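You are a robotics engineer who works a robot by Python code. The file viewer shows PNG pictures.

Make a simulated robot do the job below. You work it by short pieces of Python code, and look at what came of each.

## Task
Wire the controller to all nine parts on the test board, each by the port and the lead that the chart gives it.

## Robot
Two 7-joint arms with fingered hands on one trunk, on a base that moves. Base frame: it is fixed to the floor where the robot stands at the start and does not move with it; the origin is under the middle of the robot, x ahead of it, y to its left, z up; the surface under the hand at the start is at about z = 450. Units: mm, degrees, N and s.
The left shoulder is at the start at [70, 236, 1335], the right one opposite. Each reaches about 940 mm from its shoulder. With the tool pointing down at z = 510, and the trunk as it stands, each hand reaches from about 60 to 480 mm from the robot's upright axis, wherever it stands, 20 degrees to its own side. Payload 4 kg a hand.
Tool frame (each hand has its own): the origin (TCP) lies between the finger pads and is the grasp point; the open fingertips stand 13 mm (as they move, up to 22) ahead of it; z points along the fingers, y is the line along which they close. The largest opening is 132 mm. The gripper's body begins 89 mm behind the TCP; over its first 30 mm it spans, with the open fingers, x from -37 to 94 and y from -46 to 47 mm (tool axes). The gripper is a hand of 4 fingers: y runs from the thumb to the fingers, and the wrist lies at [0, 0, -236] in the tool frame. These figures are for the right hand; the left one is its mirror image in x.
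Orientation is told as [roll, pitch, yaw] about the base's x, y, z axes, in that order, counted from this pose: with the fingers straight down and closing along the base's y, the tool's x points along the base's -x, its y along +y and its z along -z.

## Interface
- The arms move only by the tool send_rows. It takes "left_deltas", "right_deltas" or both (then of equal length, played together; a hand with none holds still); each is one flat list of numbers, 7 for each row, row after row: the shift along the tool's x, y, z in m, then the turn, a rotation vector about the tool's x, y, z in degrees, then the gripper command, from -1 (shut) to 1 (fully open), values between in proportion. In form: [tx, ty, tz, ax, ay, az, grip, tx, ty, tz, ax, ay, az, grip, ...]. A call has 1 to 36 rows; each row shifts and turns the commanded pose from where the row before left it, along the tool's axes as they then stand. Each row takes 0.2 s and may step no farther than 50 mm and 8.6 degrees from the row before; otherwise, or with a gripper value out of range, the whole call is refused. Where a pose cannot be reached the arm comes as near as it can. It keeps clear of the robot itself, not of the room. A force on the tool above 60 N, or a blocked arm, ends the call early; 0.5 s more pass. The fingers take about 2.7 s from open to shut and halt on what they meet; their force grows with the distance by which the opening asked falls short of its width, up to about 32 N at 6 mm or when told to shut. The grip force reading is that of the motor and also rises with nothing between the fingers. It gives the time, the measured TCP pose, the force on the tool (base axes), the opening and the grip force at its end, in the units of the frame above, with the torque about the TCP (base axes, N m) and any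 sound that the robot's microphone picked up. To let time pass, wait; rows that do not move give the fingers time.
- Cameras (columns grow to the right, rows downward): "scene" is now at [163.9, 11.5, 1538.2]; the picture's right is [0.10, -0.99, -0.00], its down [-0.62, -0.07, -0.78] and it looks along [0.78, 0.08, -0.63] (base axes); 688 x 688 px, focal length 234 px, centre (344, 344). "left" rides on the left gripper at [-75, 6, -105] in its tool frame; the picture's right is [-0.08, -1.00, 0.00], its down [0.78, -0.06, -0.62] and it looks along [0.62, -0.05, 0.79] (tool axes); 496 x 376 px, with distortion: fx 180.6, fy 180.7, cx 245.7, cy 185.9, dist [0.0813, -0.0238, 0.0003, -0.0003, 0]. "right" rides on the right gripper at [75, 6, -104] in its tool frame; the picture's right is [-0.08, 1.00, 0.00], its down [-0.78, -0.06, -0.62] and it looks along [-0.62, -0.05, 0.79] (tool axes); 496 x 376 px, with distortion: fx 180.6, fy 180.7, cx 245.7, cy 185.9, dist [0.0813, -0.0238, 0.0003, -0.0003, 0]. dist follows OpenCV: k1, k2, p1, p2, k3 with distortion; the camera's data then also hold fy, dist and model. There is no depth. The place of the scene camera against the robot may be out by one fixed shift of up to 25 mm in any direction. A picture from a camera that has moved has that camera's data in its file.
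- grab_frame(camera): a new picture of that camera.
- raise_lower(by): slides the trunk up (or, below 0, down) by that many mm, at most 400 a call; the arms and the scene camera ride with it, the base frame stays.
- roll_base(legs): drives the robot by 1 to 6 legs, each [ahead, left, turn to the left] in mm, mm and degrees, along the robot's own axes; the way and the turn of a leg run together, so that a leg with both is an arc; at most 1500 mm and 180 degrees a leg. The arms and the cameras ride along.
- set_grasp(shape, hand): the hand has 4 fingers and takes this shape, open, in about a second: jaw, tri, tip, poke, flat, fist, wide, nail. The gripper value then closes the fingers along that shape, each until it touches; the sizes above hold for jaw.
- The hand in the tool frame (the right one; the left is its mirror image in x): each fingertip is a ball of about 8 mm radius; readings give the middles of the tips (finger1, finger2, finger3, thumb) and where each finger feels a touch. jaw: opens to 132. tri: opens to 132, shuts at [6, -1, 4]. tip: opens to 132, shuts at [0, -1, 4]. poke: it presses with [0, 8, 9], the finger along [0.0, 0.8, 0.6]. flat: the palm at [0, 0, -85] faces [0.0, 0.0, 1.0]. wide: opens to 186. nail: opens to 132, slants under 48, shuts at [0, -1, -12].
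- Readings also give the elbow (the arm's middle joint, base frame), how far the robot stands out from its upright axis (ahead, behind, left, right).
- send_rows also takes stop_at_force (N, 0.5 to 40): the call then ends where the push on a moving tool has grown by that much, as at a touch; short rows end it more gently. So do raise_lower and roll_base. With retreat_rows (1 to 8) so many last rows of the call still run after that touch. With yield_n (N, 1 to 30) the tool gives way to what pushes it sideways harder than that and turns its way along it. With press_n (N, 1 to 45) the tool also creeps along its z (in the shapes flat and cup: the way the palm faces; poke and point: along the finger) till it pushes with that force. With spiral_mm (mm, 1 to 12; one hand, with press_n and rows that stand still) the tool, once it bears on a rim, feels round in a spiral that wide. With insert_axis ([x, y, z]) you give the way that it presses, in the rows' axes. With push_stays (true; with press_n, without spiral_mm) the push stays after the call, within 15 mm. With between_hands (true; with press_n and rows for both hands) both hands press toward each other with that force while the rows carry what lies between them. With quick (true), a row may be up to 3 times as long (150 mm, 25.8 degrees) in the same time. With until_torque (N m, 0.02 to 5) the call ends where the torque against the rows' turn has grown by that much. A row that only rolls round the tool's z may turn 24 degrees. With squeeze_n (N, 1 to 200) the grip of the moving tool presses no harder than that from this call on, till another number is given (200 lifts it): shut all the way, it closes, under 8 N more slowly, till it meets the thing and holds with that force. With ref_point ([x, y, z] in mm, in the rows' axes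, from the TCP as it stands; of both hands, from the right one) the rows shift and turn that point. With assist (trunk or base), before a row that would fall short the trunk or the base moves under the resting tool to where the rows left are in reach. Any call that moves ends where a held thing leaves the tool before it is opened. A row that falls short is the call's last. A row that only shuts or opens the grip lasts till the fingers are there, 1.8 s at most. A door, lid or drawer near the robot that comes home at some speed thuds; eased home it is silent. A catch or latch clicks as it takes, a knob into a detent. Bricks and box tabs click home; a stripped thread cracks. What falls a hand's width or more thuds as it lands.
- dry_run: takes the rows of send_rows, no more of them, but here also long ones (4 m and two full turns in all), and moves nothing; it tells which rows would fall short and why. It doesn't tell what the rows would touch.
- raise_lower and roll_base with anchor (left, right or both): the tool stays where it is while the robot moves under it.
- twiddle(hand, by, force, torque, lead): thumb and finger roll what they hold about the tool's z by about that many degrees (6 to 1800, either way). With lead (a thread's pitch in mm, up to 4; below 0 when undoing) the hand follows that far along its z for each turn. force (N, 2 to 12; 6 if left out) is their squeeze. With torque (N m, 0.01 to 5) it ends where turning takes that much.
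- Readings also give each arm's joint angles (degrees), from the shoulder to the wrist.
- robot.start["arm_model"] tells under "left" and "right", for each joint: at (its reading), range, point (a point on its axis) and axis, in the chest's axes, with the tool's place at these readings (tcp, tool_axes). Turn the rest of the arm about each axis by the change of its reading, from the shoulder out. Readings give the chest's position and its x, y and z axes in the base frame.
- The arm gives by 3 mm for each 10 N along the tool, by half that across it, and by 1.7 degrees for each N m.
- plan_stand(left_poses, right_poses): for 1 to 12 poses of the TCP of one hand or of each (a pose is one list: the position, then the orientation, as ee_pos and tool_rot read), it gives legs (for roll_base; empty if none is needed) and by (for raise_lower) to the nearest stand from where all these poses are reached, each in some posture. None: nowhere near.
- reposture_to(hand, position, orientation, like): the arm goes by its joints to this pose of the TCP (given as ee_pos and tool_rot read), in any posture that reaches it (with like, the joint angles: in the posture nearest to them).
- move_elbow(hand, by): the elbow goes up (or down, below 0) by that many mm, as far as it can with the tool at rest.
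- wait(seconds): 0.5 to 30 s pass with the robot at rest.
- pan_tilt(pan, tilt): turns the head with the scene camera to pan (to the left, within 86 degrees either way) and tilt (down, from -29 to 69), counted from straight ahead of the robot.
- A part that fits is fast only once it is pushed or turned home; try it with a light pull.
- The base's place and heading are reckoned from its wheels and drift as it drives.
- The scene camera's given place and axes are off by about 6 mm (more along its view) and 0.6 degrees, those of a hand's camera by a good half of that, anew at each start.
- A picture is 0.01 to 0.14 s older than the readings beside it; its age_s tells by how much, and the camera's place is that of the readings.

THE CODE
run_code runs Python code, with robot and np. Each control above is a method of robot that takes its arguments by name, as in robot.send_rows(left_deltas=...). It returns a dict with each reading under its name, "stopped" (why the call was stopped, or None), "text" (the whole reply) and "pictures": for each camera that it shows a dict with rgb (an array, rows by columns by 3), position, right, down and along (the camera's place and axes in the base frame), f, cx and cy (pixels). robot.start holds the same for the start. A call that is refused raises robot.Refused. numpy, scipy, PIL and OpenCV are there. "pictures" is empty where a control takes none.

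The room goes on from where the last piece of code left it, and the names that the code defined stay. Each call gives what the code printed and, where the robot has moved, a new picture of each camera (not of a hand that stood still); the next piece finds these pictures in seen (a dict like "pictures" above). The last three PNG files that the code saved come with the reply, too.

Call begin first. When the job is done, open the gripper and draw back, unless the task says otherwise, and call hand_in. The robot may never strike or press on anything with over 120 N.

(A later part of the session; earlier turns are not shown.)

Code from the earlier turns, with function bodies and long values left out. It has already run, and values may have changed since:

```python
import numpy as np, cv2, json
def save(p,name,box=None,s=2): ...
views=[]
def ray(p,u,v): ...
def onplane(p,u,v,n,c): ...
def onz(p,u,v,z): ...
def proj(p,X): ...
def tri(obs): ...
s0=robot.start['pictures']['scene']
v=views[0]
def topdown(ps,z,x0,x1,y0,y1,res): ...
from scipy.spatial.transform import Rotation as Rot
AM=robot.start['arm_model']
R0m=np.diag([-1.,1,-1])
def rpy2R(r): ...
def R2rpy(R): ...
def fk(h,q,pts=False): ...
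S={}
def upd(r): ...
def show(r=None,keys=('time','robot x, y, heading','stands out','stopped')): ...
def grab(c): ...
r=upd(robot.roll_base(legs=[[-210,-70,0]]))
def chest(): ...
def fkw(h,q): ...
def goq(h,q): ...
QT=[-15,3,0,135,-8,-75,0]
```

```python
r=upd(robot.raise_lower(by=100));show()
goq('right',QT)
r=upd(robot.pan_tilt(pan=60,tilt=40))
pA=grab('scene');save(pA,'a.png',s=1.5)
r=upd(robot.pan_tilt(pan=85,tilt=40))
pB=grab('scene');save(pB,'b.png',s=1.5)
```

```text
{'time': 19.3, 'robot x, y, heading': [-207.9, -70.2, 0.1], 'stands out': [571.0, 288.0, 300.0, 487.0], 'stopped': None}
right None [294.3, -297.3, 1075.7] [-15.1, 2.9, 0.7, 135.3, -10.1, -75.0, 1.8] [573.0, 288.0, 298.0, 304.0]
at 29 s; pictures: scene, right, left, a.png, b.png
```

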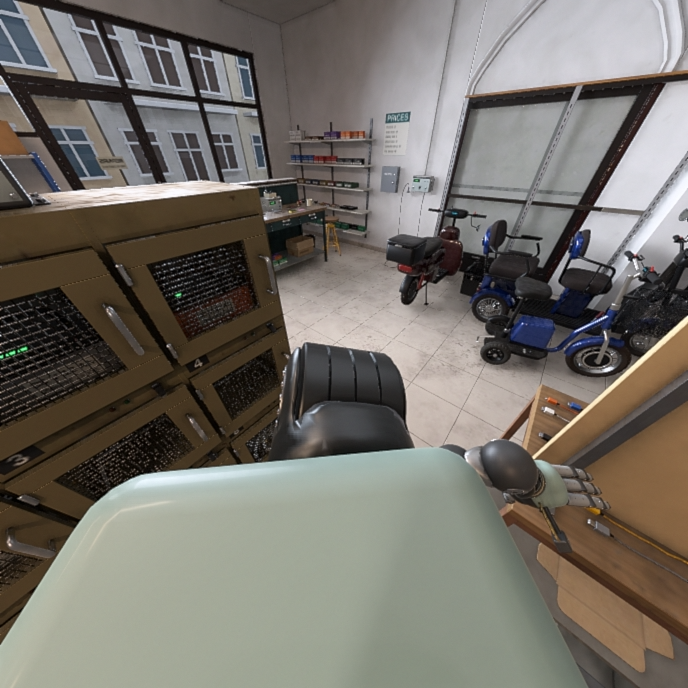

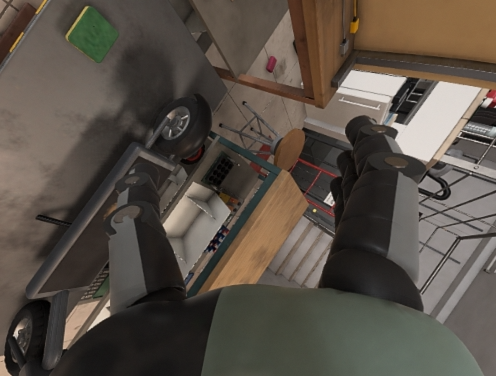

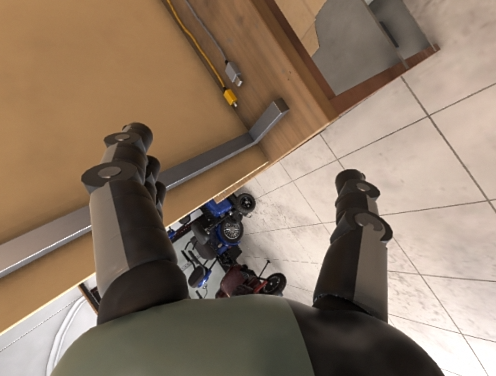

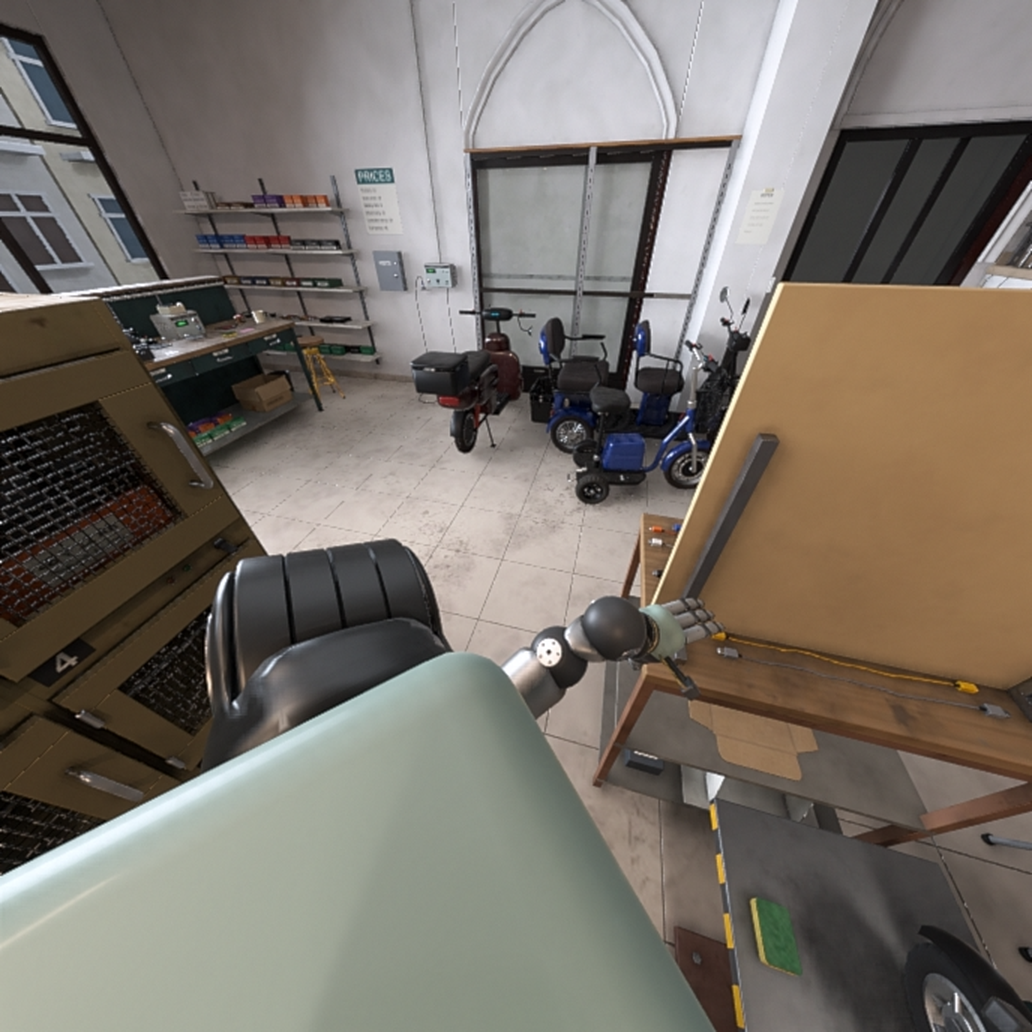

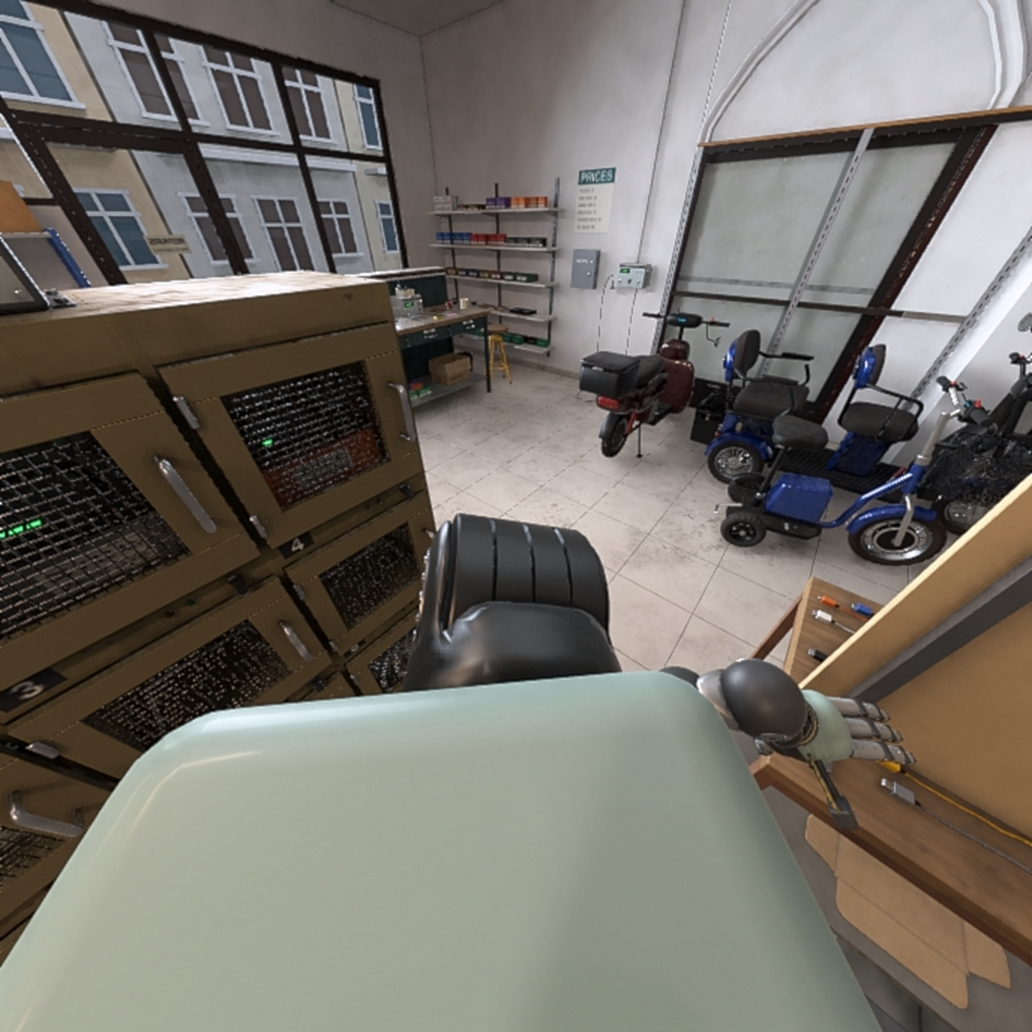

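```python
def ab(X): return np.array([(X[0]+X[1])/2**.5,(X[0]-X[1])/2**.5,X[2]])
for o in ([(v,55/1.5,528/1.5),(pB,410/1.5,440/1.5)],[(v,5/1.5,455/1.5),(pB,392/1.5,384/1.5)],[(v,55/1.5,528/1.5),(pA,208/1.5,486/1.5)]):
    X,e=tri(o);print('handle',ab(X),e)
X,e=tri([(s0,274,514),(pA,645/1.5,670/1.5)]);print('corner',ab(X),e)
X,e=tri([(v,678/1.5,609/1.5),(pB,811/1.5,577/1.5)]);print('front corner',ab(X),e)
X,e=tri([(views[2],234/1.5,476/1.5),(pA,778/1.5,283/1.5)]);print('board top',ab(X),e)
X,e=tri([(v,839/1.5,524/1.5),(pA,760/1.5,434/1.5)]);print('post top',ab(X),e)
print('cab foot',ab(onz(seen['left'],0,0,0)) )
for uv in [(742,545),(900,563),(613,456)]: print('scooter',ab(onz(pB,uv[0]/1.5,uv[1]/1.5,0)))
```

```text
handle [ 230.33 -636.68 1341.6 ] [array([0. , 0.8]), array([ 0. , -0.5])]
handle [ 240.89 -673.78 1424.37] [array([-0.1, -1.4]), array([-0.,  1.])]
handle [ 228.9  -625.69 1345.52] [array([0. , 0.6]), array([-0.2, -0.5])]
corner [375.65  88.95 873.78] [array([-2.3, -0.9]), array([1. , 1.8])]
front corner [986.46  92.42 839.72] [array([-0.2, -0.3]), array([0.1, 0.3])]
board top [ 938.96  214.38 1544.95] [array([-0.8,  4.1]), array([ 2.7, -4.2])]
post top [ 758.11  238.19 1279.39] [array([0.3, 0.1]), array([-0.2, -0.1])]
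cab foot [15852.41 21689.52     0.  ]
scooter [2139.32  -59.3     0.  ]
scooter [2600.64  735.78    0.  ]
scooter [ 2622.64 -1261.02     0.  ]
at 29 s; pictures: none, as the robot has not moved
```

```python
def xy(a,b): return np.array([(a+b)/2**.5,(a-b)/2**.5])
def leg_to(x,y):
    X,Y,H=S['robot x, y, heading'];h=np.radians(H);d=np.array([x-X,y-Y])
    return [float(d@[np.cos(h),np.sin(h)]),float(d@[-np.sin(h),np.cos(h)]),0]
l=leg_to(*xy(-250,-200))
r=upd(robot.roll_base(legs=[l,[0,0,45]]));show()
r=upd(robot.roll_base(legs=[leg_to(*xy(-200,-255))]));show()
r=upd(robot.pan_tilt(pan=0,tilt=50))
pC=grab('scene');save(pC,'a.png',s=1.5)
```

```text
{'time': 32.0, 'robot x, y, heading': [-323.4, -31.1, 45.5], 'stands out': [573.0, 288.0, 299.0, 305.0], 'stopped': None}
{'time': 33.6, 'robot x, y, heading': [-315.6, 40.0, 45.5], 'stands out': [574.0, 288.0, 299.0, 303.0], 'stopped': None}
at 36 s; pictures: scene, right, left, a.png
```

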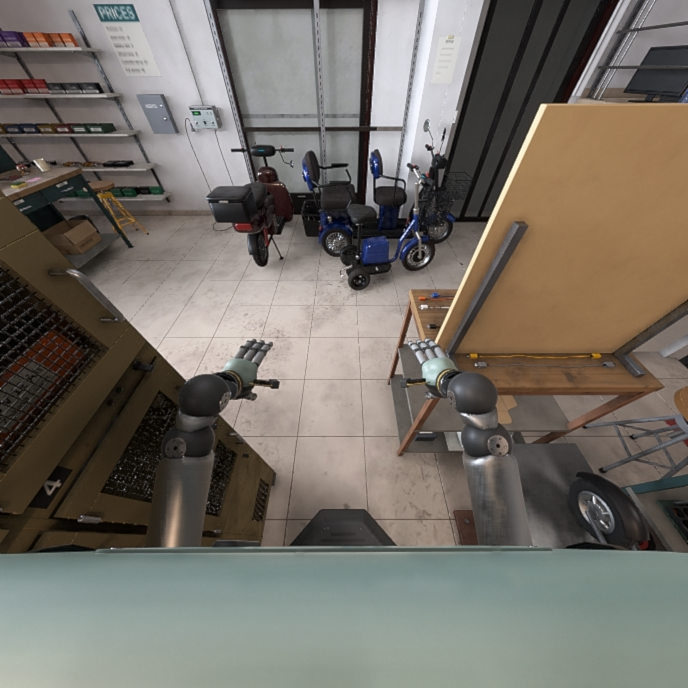

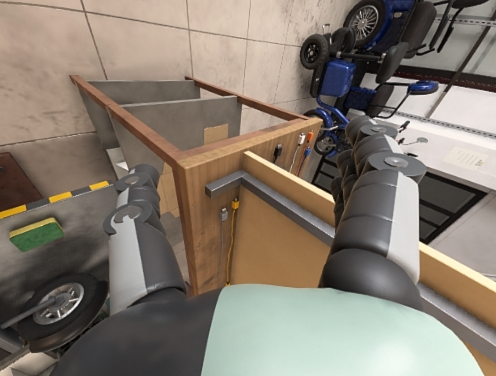

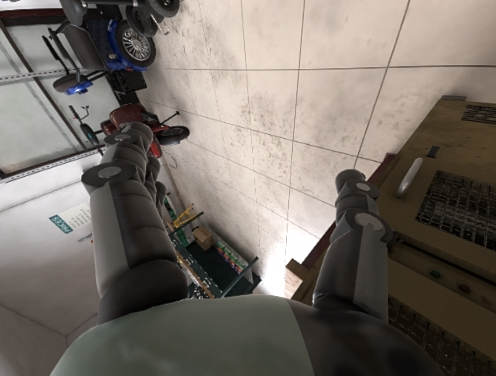

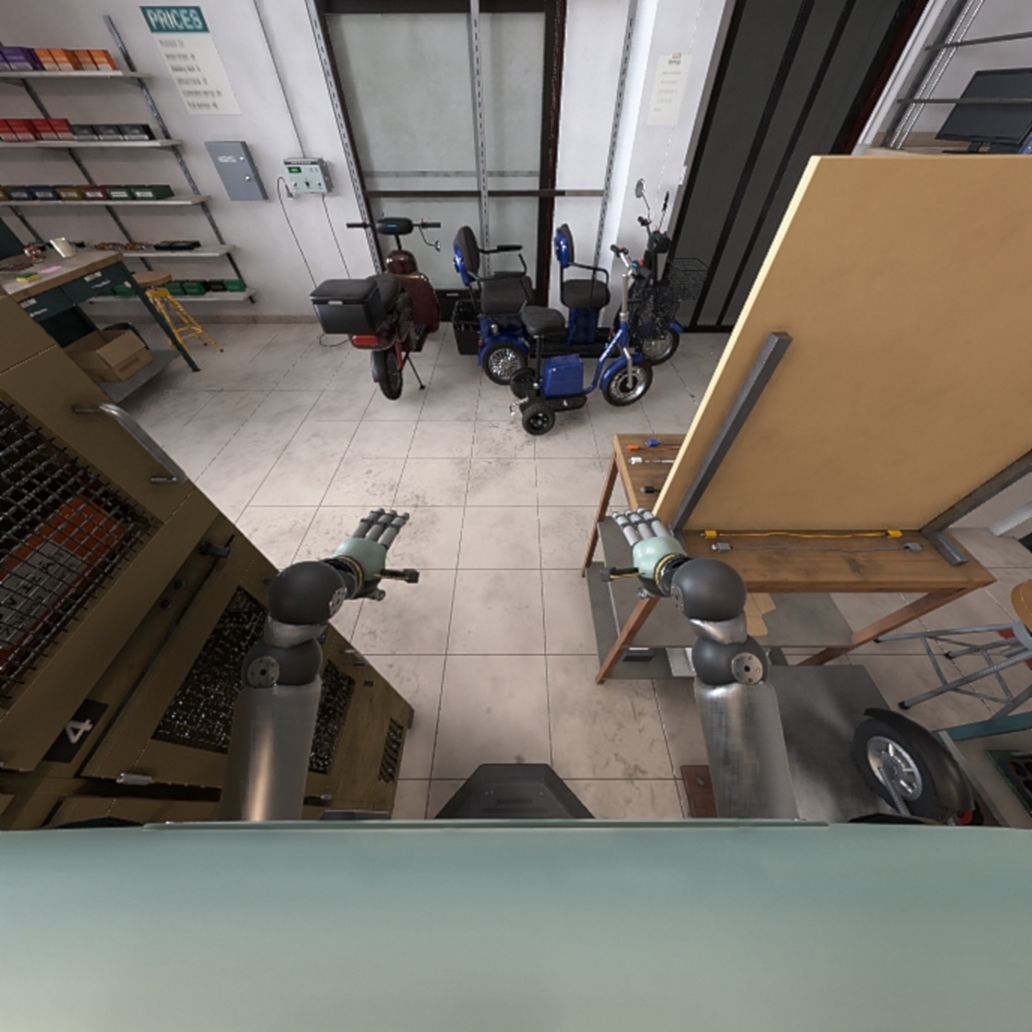

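```python
def rel(X):
    x,y,H=S['robot x, y, heading'];h=np.radians(H);d=np.array(X[:2])-[x,y]
    return np.array([d@[np.cos(h),np.sin(h)],d@[-np.sin(h),np.cos(h)],X[2]])
for nm,uv in dict(leg=(599,683),leg2=(585,575),cab=(412,725)).items(): print(nm,rel(onz(pC,uv[0]/1.5,uv[1]/1.5,0)))
X,e=tri([(pA,778/1.5,283/1.5),(pC,810/1.5,155/1.5)]);print('board top',rel(X),e)
X,e=tri([(pA,208/1.5,486/1.5),(pC,183/1.5,479/1.5)]);print('handle',rel(X),e)
X,e=tri([(pA,642/1.5,514/1.5),(pC,614/1.5,434/1.5),(v,678/1.5,609/1.5)]);print('front corner',rel(X),e)
r=upd(robot.roll_base(legs=[[500,5,0]]));show()
pD=grab('scene');save(pD,'a.png',s=1.5)
```

```text
leg [ 566.2  -356.79    0.  ]
leg2 [1097.16 -363.96    0.  ]
cab [409.46 417.07   0.  ]
board top [ 749.1  -353.02 1572.96] [array([ 0., -0.]), array([-0. ,  0.1])]
handle [ 423.99  364.27 1348.59] [array([ 0. , -0.4]), array([0.1, 0.5])]
front corner [1184.9  -354.09  834.8 ] [array([ 0.3, -0.3]), array([0. , 0.6]), array([-0.3, -0.4])]
{'time': 38.5, 'robot x, y, heading': [25.0, 395.1, 44.8], 'stands out': [574.0, 288.0, 298.0, 304.0], 'stopped': None}
at 39 s; pictures: scene, right, left, a.png
```

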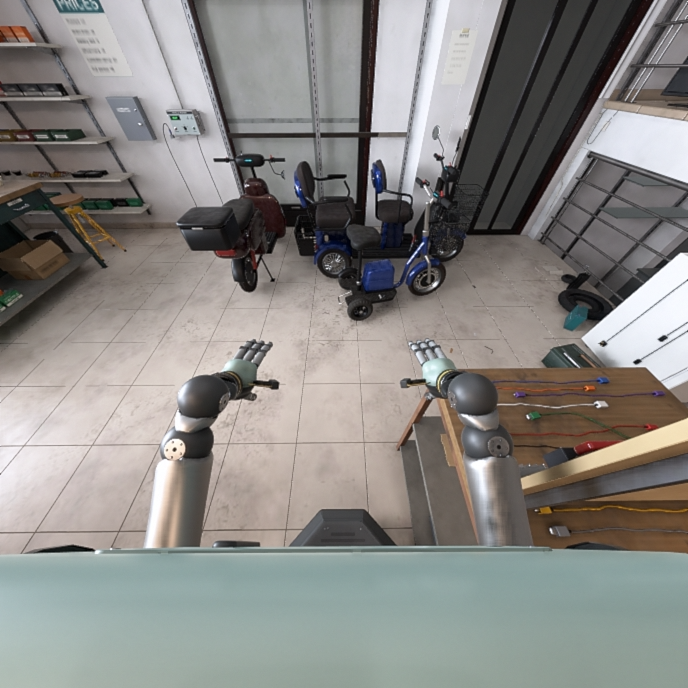

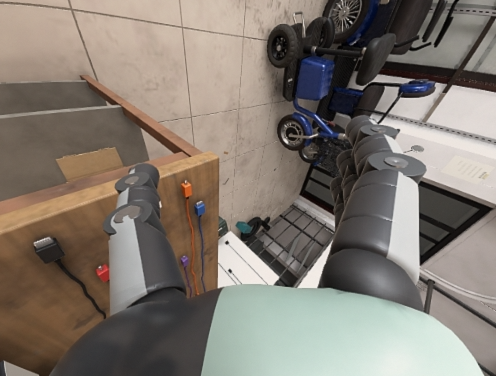

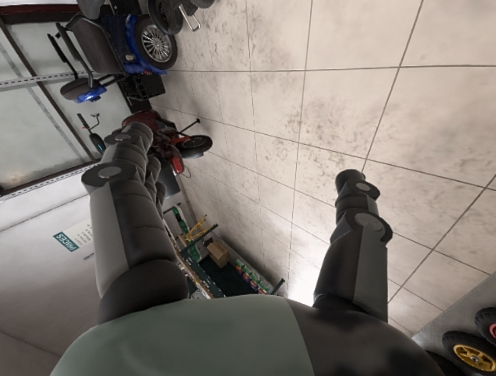

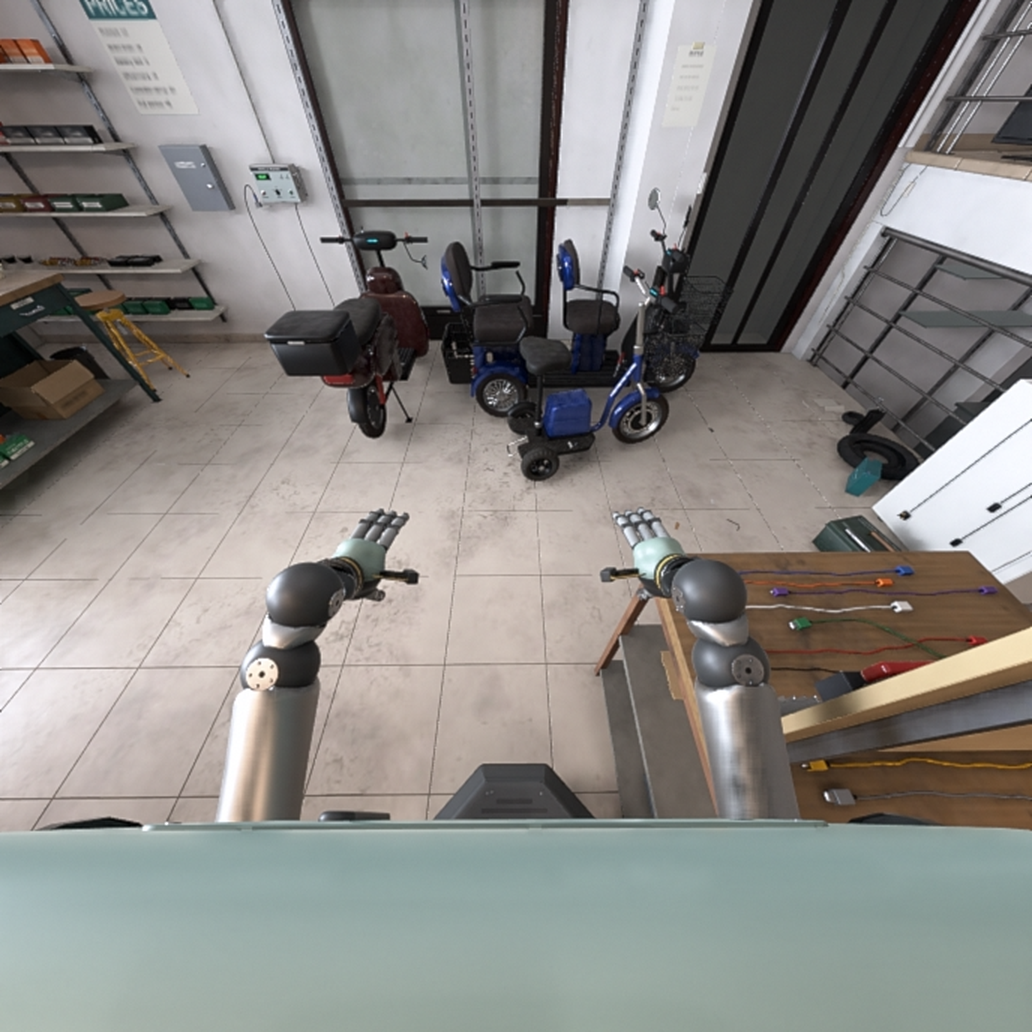

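```python
r=upd(robot.roll_base(legs=[[300,15,0],[830,20,0]]));show()
r=upd(robot.roll_base(legs=[[0,0,-90]]));show()
r=upd(robot.pan_tilt(pan=-30,tilt=40))
pE=grab('scene');save(pE,'a.png',s=1.5)
```

```text
{'time': 45.2, 'robot x, y, heading': [808.0, 1218.1, 45.3], 'stands out': [571.0, 288.0, 298.0, 304.0], 'stopped': None}
{'time': 49.4, 'robot x, y, heading': [806.5, 1219.1, -46.8], 'stands out': [573.0, 288.0, 298.0, 303.0], 'stopped': None}
at 51 s; pictures: scene, right, left, a.png
```

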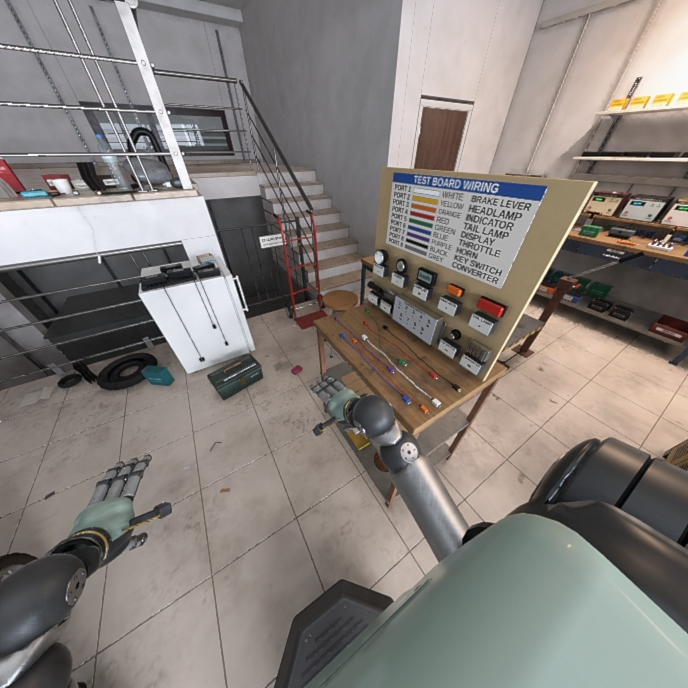

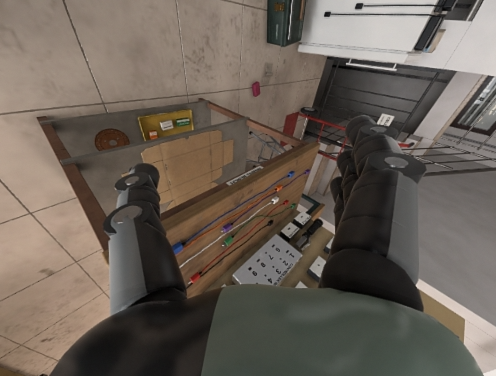

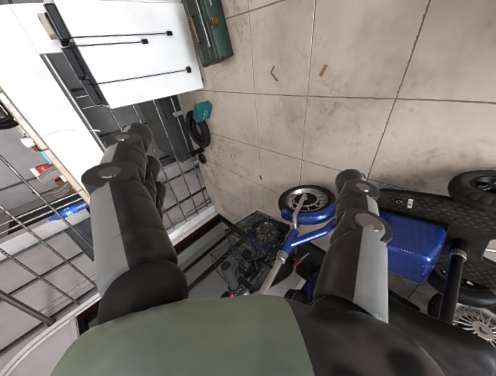

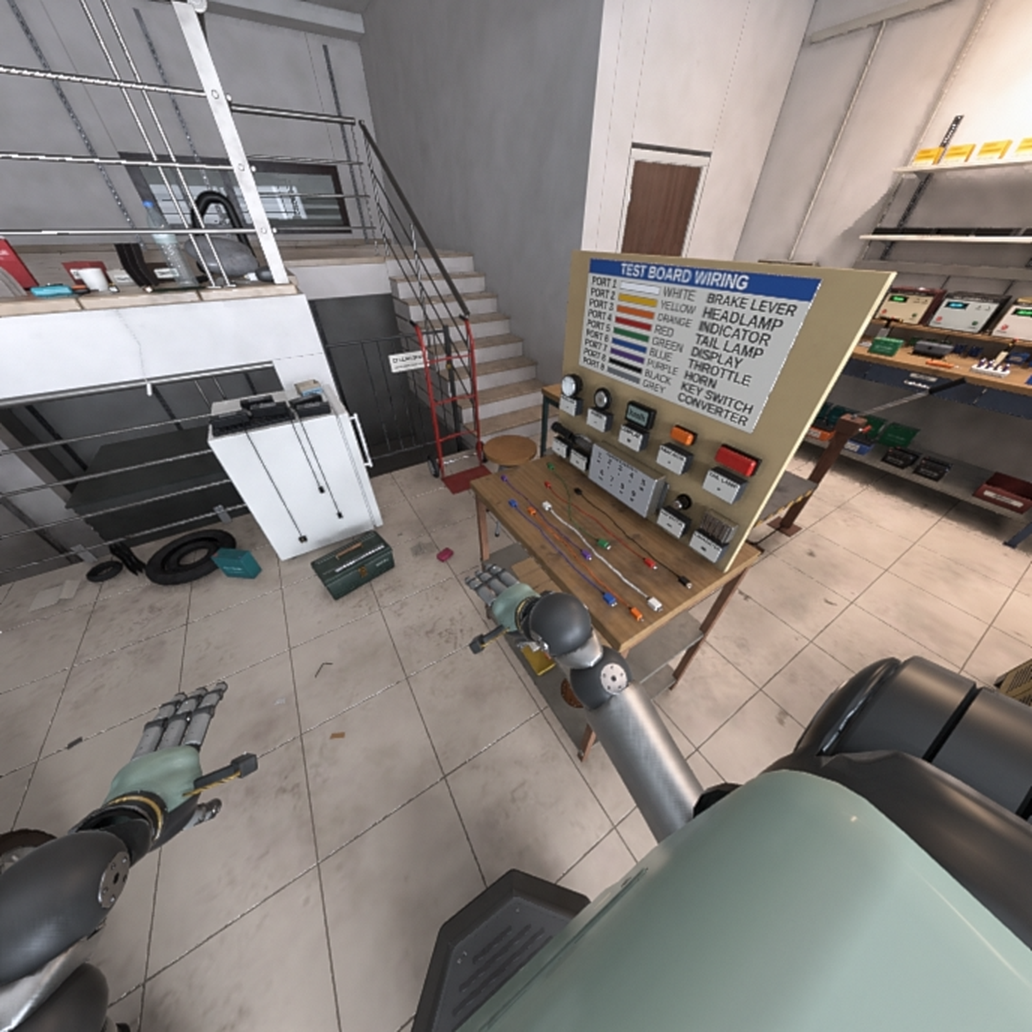

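```python
for nm,uv in dict(toolbox=(335,601),toolbox2=(395,572),fridge=(281,560),leg=(581,760),legfar=(483,572)).items(): print(nm,ab(onz(pE,uv[0]/1.5,uv[1]/1.5,0)))
r=upd(robot.roll_base(legs=[[0,0,-88],]));show()
l=leg_to(*xy(1430,490));print(l)
r=upd(robot.roll_base(legs=[l]));show()
r=upd(robot.pan_tilt(pan=0,tilt=35))
pF=grab('scene');save(pF,'a.png',(194,180,494,480),3.5)
```

```text
toolbox [1602.9  1416.42    0.  ]
toolbox2 [1251.73 1449.85   -0.  ]
fridge [1832.64 1925.33    0.  ]
leg [919.08  98.52   0.  ]
legfar [ 796.14 1168.1     0.  ]
{'time': 54.6, 'robot x, y, heading': [810.9, 1216.2, -132.9], 'stands out': [573.0, 288.0, 298.0, 303.0], 'stopped': None}
[31.831040306730845, 775.9451006030674, 0]
{'time': 58.7, 'robot x, y, heading': [1374.4, 653.9, -132.2], 'stands out': [573.0, 288.0, 301.0, 302.0], 'stopped': None}
at 60 s; pictures: scene, right, left, a.png
```

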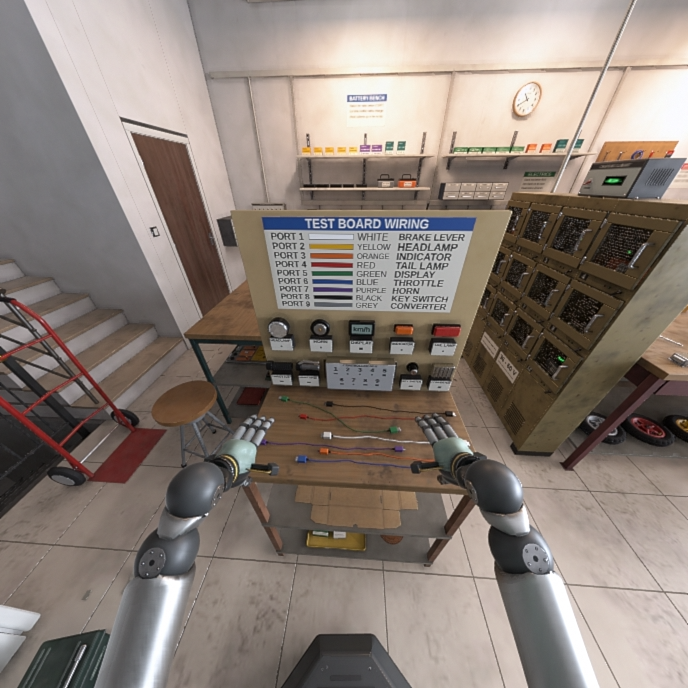

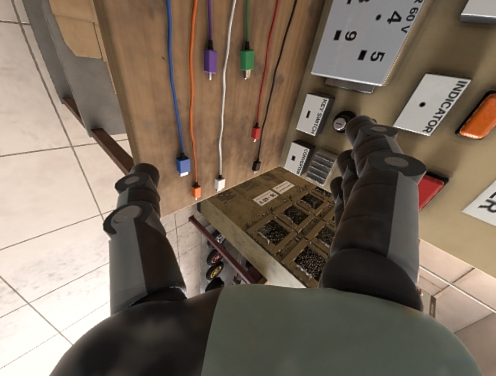

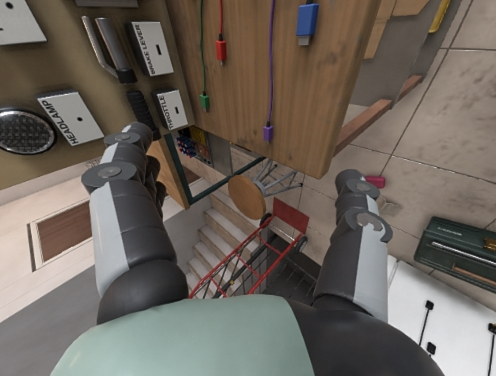

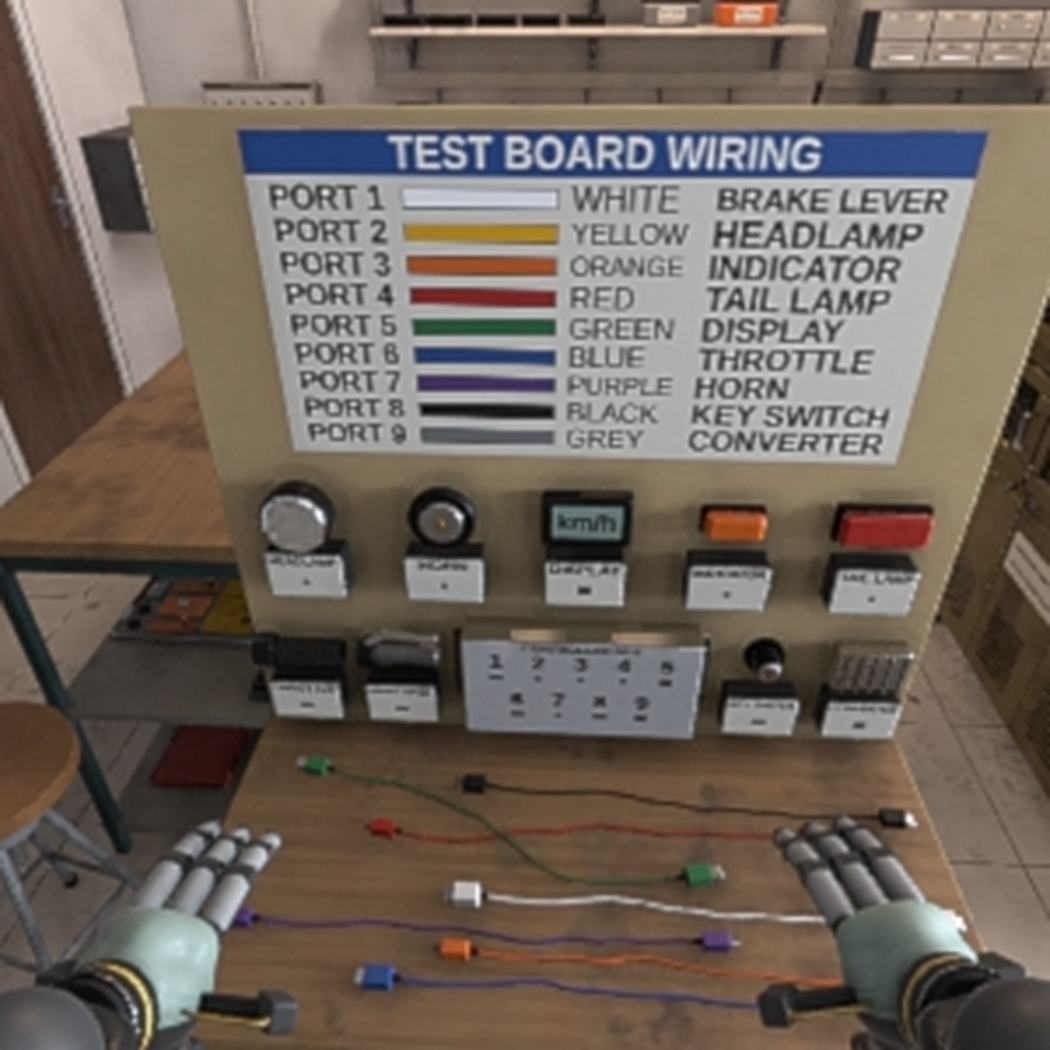

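```python
G={'left':1.0,'right':1.0}
def pose(h): return np.array(S[h+'_ee_pos'],float),rpy2R(S[h+'_tool_rot'])
def mkrows(p0,R0,way,g,step=40,astep=8):
    rows=[]
    for p1,R1 in way:
        p1=np.array(p1,float)
        rv=Rot.from_matrix(R0.T@R1).as_rotvec()
        n=max(1,int(np.ceil(max(np.linalg.norm(p1-p0)/step,np.degrees(np.linalg.norm(rv))/astep))))
        Rc=R0.copy();dR=Rot.from_rotvec(rv/n).as_matrix()
        for i in range(n):
            rows.append(list(Rc.T@(p1-p0)/n/1000)+list(np.degrees(rv/n))+[g]);Rc=Rc@dR
        p0,R0=p1,R1
    return rows
def flat(rows): return [float(x) for r in rows for x in r]
def send(h,rows,**kw):
    r=upd(robot.send_rows(**{h+'_deltas':flat(rows)},**kw));G[h]=rows[-1][6];return r
def grip(h,g,n=1,**kw): return send(h,[[0,0,0,0,0,0,g]]*n,**kw)
for sh in ('tip','nail','tri'):
    r=upd(robot.set_grasp(shape=sh,hand='right'));print(sh,r['right_fingertips'],r['right_grip_width'])
    for g in (-0.3,-0.65,-1):
        r=grip('right',g);print('  ',g,r['right_fingertips'],r['right_grip_width'],r['right_finger_force'])
        if g==-0.65:
            save(grab('right'),sh+'.png',s=2)
print(r['text'])
```

```text
tip [[22.9, 98.4, -9.3], [-0.2, 74.2, 5.4], [-23.1, 100.3, -9.5], [0.3, -76.3, 4.4]] 132.1
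   -0.3 [[23.3, 103.3, -11.7], [-0.2, 31.0, 3.9], [-23.6, 99.3, -9.0], [0.1, -32.6, 3.2]] 47.3 0.1
   -0.65 [[23.3, 103.3, -11.7], [0.2, 17.4, 5.3], [-23.6, 99.3, -9.0], [-0.3, -19.8, 3.2]] 20.6 0.1
   -1 [[23.3, 103.3, -11.7], [-0.2, 6.0, 6.0], [-23.1, 100.4, -10.1], [-0.4, -8.9, 3.9]] 0.0 22.7
nail [[22.6, 100.8, -11.2], [0.4, 67.7, 7.2], [-23.0, 101.9, -12.1], [0.1, -68.0, 7.3]] 131.8
   -0.3 [[22.5, 99.6, -9.9], [0.0, 29.5, -10.2], [-23.0, 101.9, -12.1], [0.3, -32.5, -12.0]] 47.4 0.1
   -0.65 [[23.2, 96.1, -5.9], [-0.9, 18.4, -10.5], [-23.5, 98.9, -9.1], [-0.2, -19.8, -13.2]] 22.1 0.1
   -1 [[22.4, 100.6, -10.4], [-0.8, 3.7, -10.8], [-23.1, 97.6, -7.8], [0.3, -8.0, -12.8]] 0.0 31.4
tri [[23.2, 73.8, 4.9], [0.4, 64.7, 7.2], [-23.8, 101.2, -9.6], [-0.2, -68.3, 5.6]] 123.6
   -0.3 [[22.9, 30.0, 4.4], [0.8, 29.3, 5.1], [-22.8, 102.0, -12.2], [0.3, -34.1, 3.0]] 46.7 0.1
   -0.65 [[22.7, 18.3, 4.7], [0.2, 18.4, 4.5], [-22.6, 103.0, -12.5], [-0.6, -19.7, 3.2]] 23.0 0.1
   -1 [[22.8, 3.3, 5.4], [0.5, 6.9, 5.2], [-22.6, 103.0, -12.5], [-0.1, -8.3, 3.6]] 0.0 28.7
time: 79.8
left_ee_pos: [1207.1, 133.2, 1077.0]
left_tool_rot: [44.5, 6.8, 129.7]
left_ft_force: [-0.8, -0.7, 0.2]
left_mean force: [-0.08, 0.11, -0.06]
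left_ft_torque: [0.01, 0.02, -0.01]
left_grip_width: 131.9
left_finger_force: 0.0
left_shape: jaw
left_fingertips: [[-23.1, 73.8, 5.2], [0.0, 74.0, 4.8], [23.5, 74.1, 5.0], [-1.0, -76.2, 4.2]]
left_joint angles: [-15.3, 1.7, 2.4, 135.8, -14.4, -75.0, 3.8]
left_elbow: [1553.1, 481.9, 1089.3]
right_ee_pos: [867.8, 440.5, 1075.4]
right_tool_rot: [44.5, -6.7, 145.3]
right_ft_force: [0.6, 1.1, 0.3]
right_mean force: [-0.08, -0.16, 0.09]
right_ft_torque: [-0.01, 0.01, -0.02]
right_grip_width: 0.0
right_finger_force: 28.7
right_shape: tri
right_fingertips: [[22.8, 3.3, 5.4], [0.5, 6.9, 5.2], [-22.6, 103.0, -12.5], [-0.1, -8.3, 3.6]]
right_joint angles: [-15.1, 2.8, 0.7, 135.3, -10.1, -75.0, 1.7]
right_elbow: [1180.2, 819.1, 1091.9]
right joints allow a turn about the tool's z of: [90.0, -280.0]
trunk travel left (down, up): [-914.0, 26.0]
robot x, y, heading: [1374.0, 654.3, -132.2]
stands out: [578.0, 288.0, 299.0, 304.0]
chest position: [1373.8, 656.0, 1433.6]
chest axes: [[-0.6733, -0.7394, -0.0014], [0.7394, -0.6733, 0.0], [-0.0009, -0.001, 1.0]]
head pan, tilt: [0.0, 35.0]
at 80 s; pictures: scene, right, tip.png, nail.png, tri.png
```

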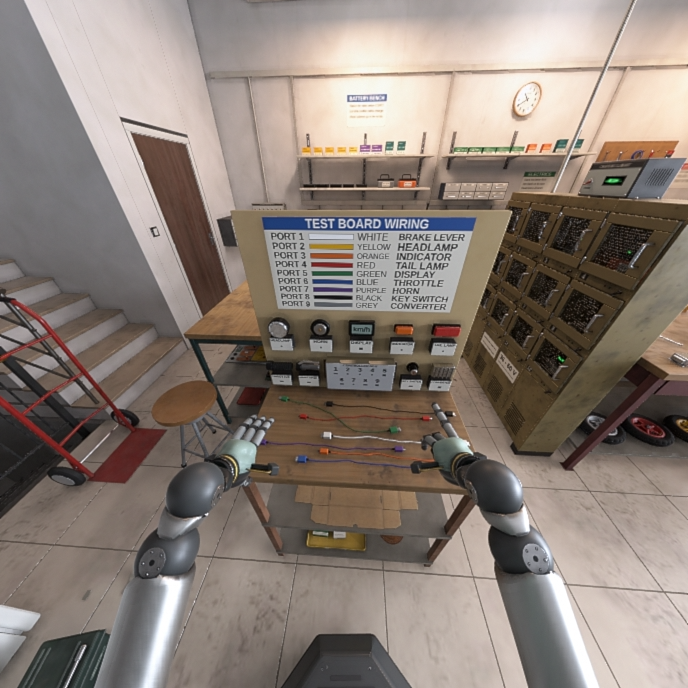

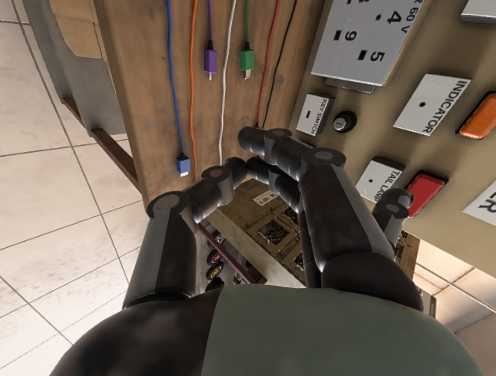

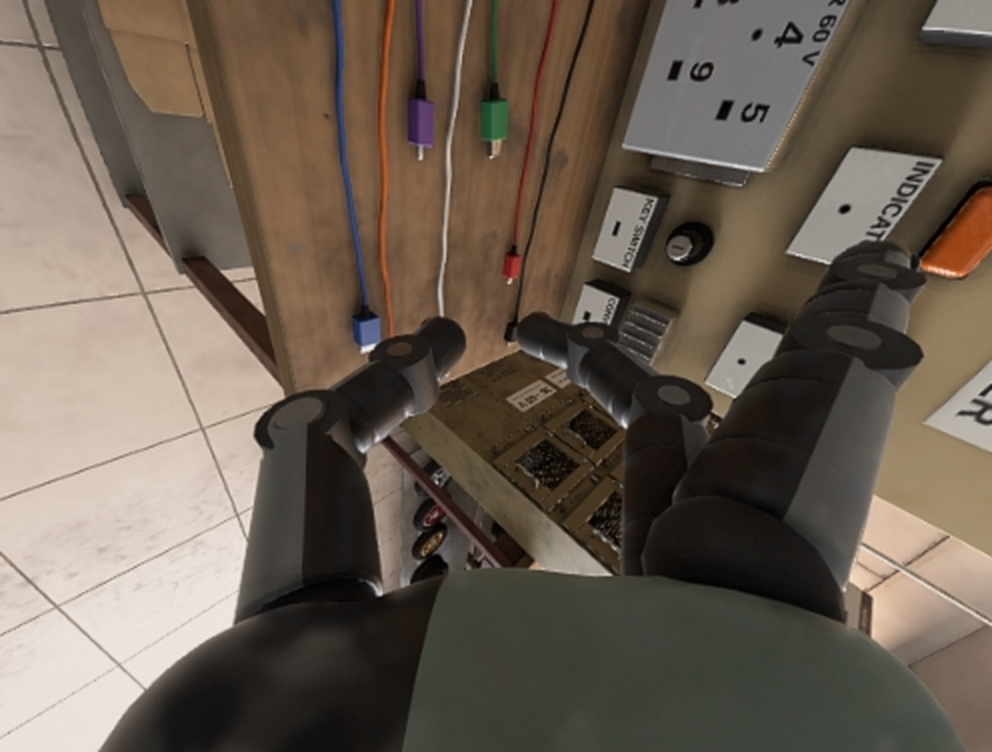

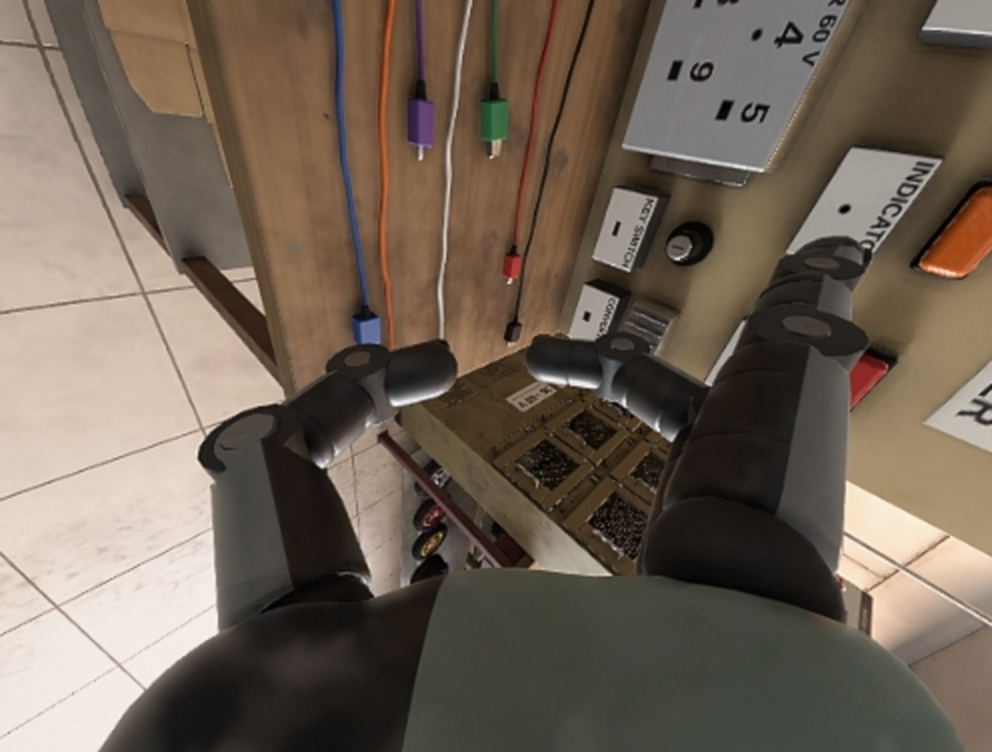

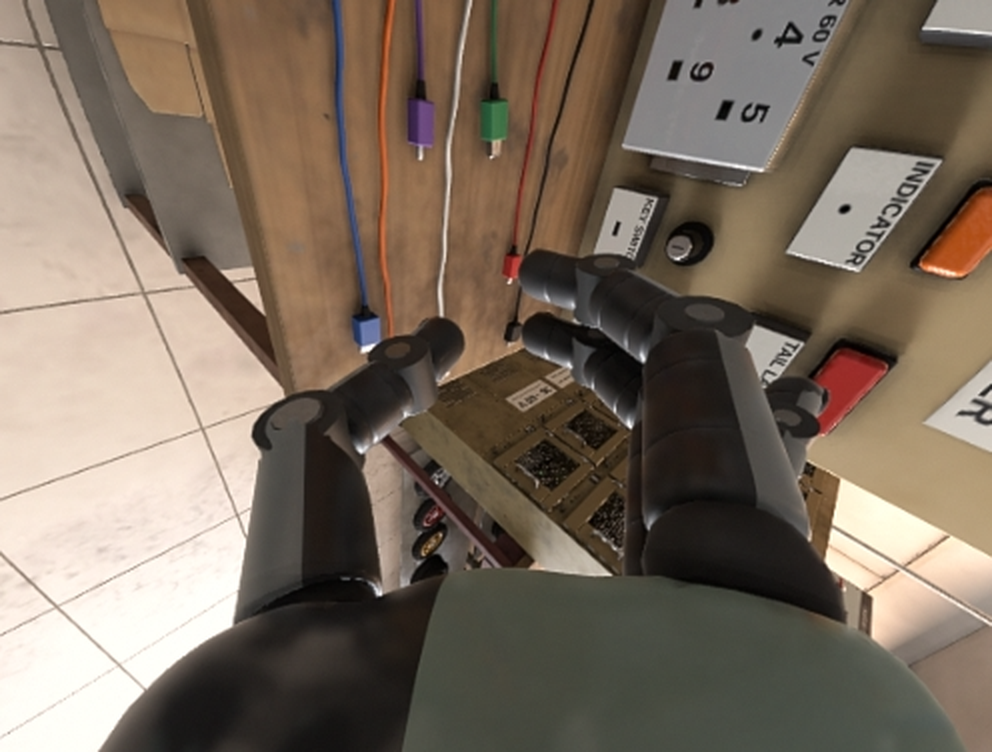

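```python
r=upd(robot.set_grasp(shape='tip',hand='right'));G['right']=1
r=upd(robot.set_grasp(shape='tip',hand='left'));G['left']=1
pR=grab('right');pL=grab('left');pF=grab('scene')
def f2(u,v): return (194+u/3.5-0.5+0.5/3.5,180+v/3.5-0.5+0.5/3.5)
for nm,o in dict(port5=[(pF,*f2(665,683)),(pR,361.5,55)],ind=[(pF,*f2(727,594)),(pR,422.5,104)],green=[(pF,*f2(700,874)),(pR,246.5,60)],purple=[(pF,*f2(716,941)),(pR,210,61)],
   blueL=[(pF,*f2(378,977)),(pL,308,20)],head=[(pF,*f2(306,582)),(pL,71,118)],thr=[(pF,*f2(306,704)),(pL,177,109)],redL=[(pF,*f2(382,828)),(pL,221,49)]).items():
    X,e=tri(o);print(nm,rel(X),e)
for nm,uv in dict(e1=(290,486),e2=(420,492),legL=(279,555),legR=(428,566)).items(): print(nm,rel(onz(pF,*uv,840 if nm[0]=='e' else 0)))
save(pF,'a.png',(220,300,490,570),4)
```

```text
port5 [ 862.82 -161.17  998.98] [array([-0.6,  0.2]), array([-0.1,  1.8])]
ind [ 872.46 -217.26 1119.92] [array([-0.7,  0.1]), array([-0.7,  1.8])]
green [ 689.03 -184.09  883.23] [array([-0.9,  0.8]), array([1.4, 2.8])]
purple [ 604.72 -184.59  897.28] [array([-0.5,  0.9]), array([2.1, 2.1])]
blueL [589.98 141.64 862.62] [array([0.1, 0.6]), array([-1.5,  0.6])]
head [ 879.14  231.11 1132.16] [array([0.5, 0.1]), array([0.5, 1.2])]
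thr [899.83 266.44 931.92] [array([0.5, 0.1]), array([0.1, 0.9])]
redL [757.27 159.09 875.5 ] [array([0.3, 0.2]), array([-0.3,  0.9])]
e1 [515.11 170.67 840.  ]
e2 [ 496.37 -241.81  840.  ]
legL [538.62 345.31   0.  ]
legR [ 492.93 -439.46    0.  ]
at 82 s; pictures: scene, right, a.png
```

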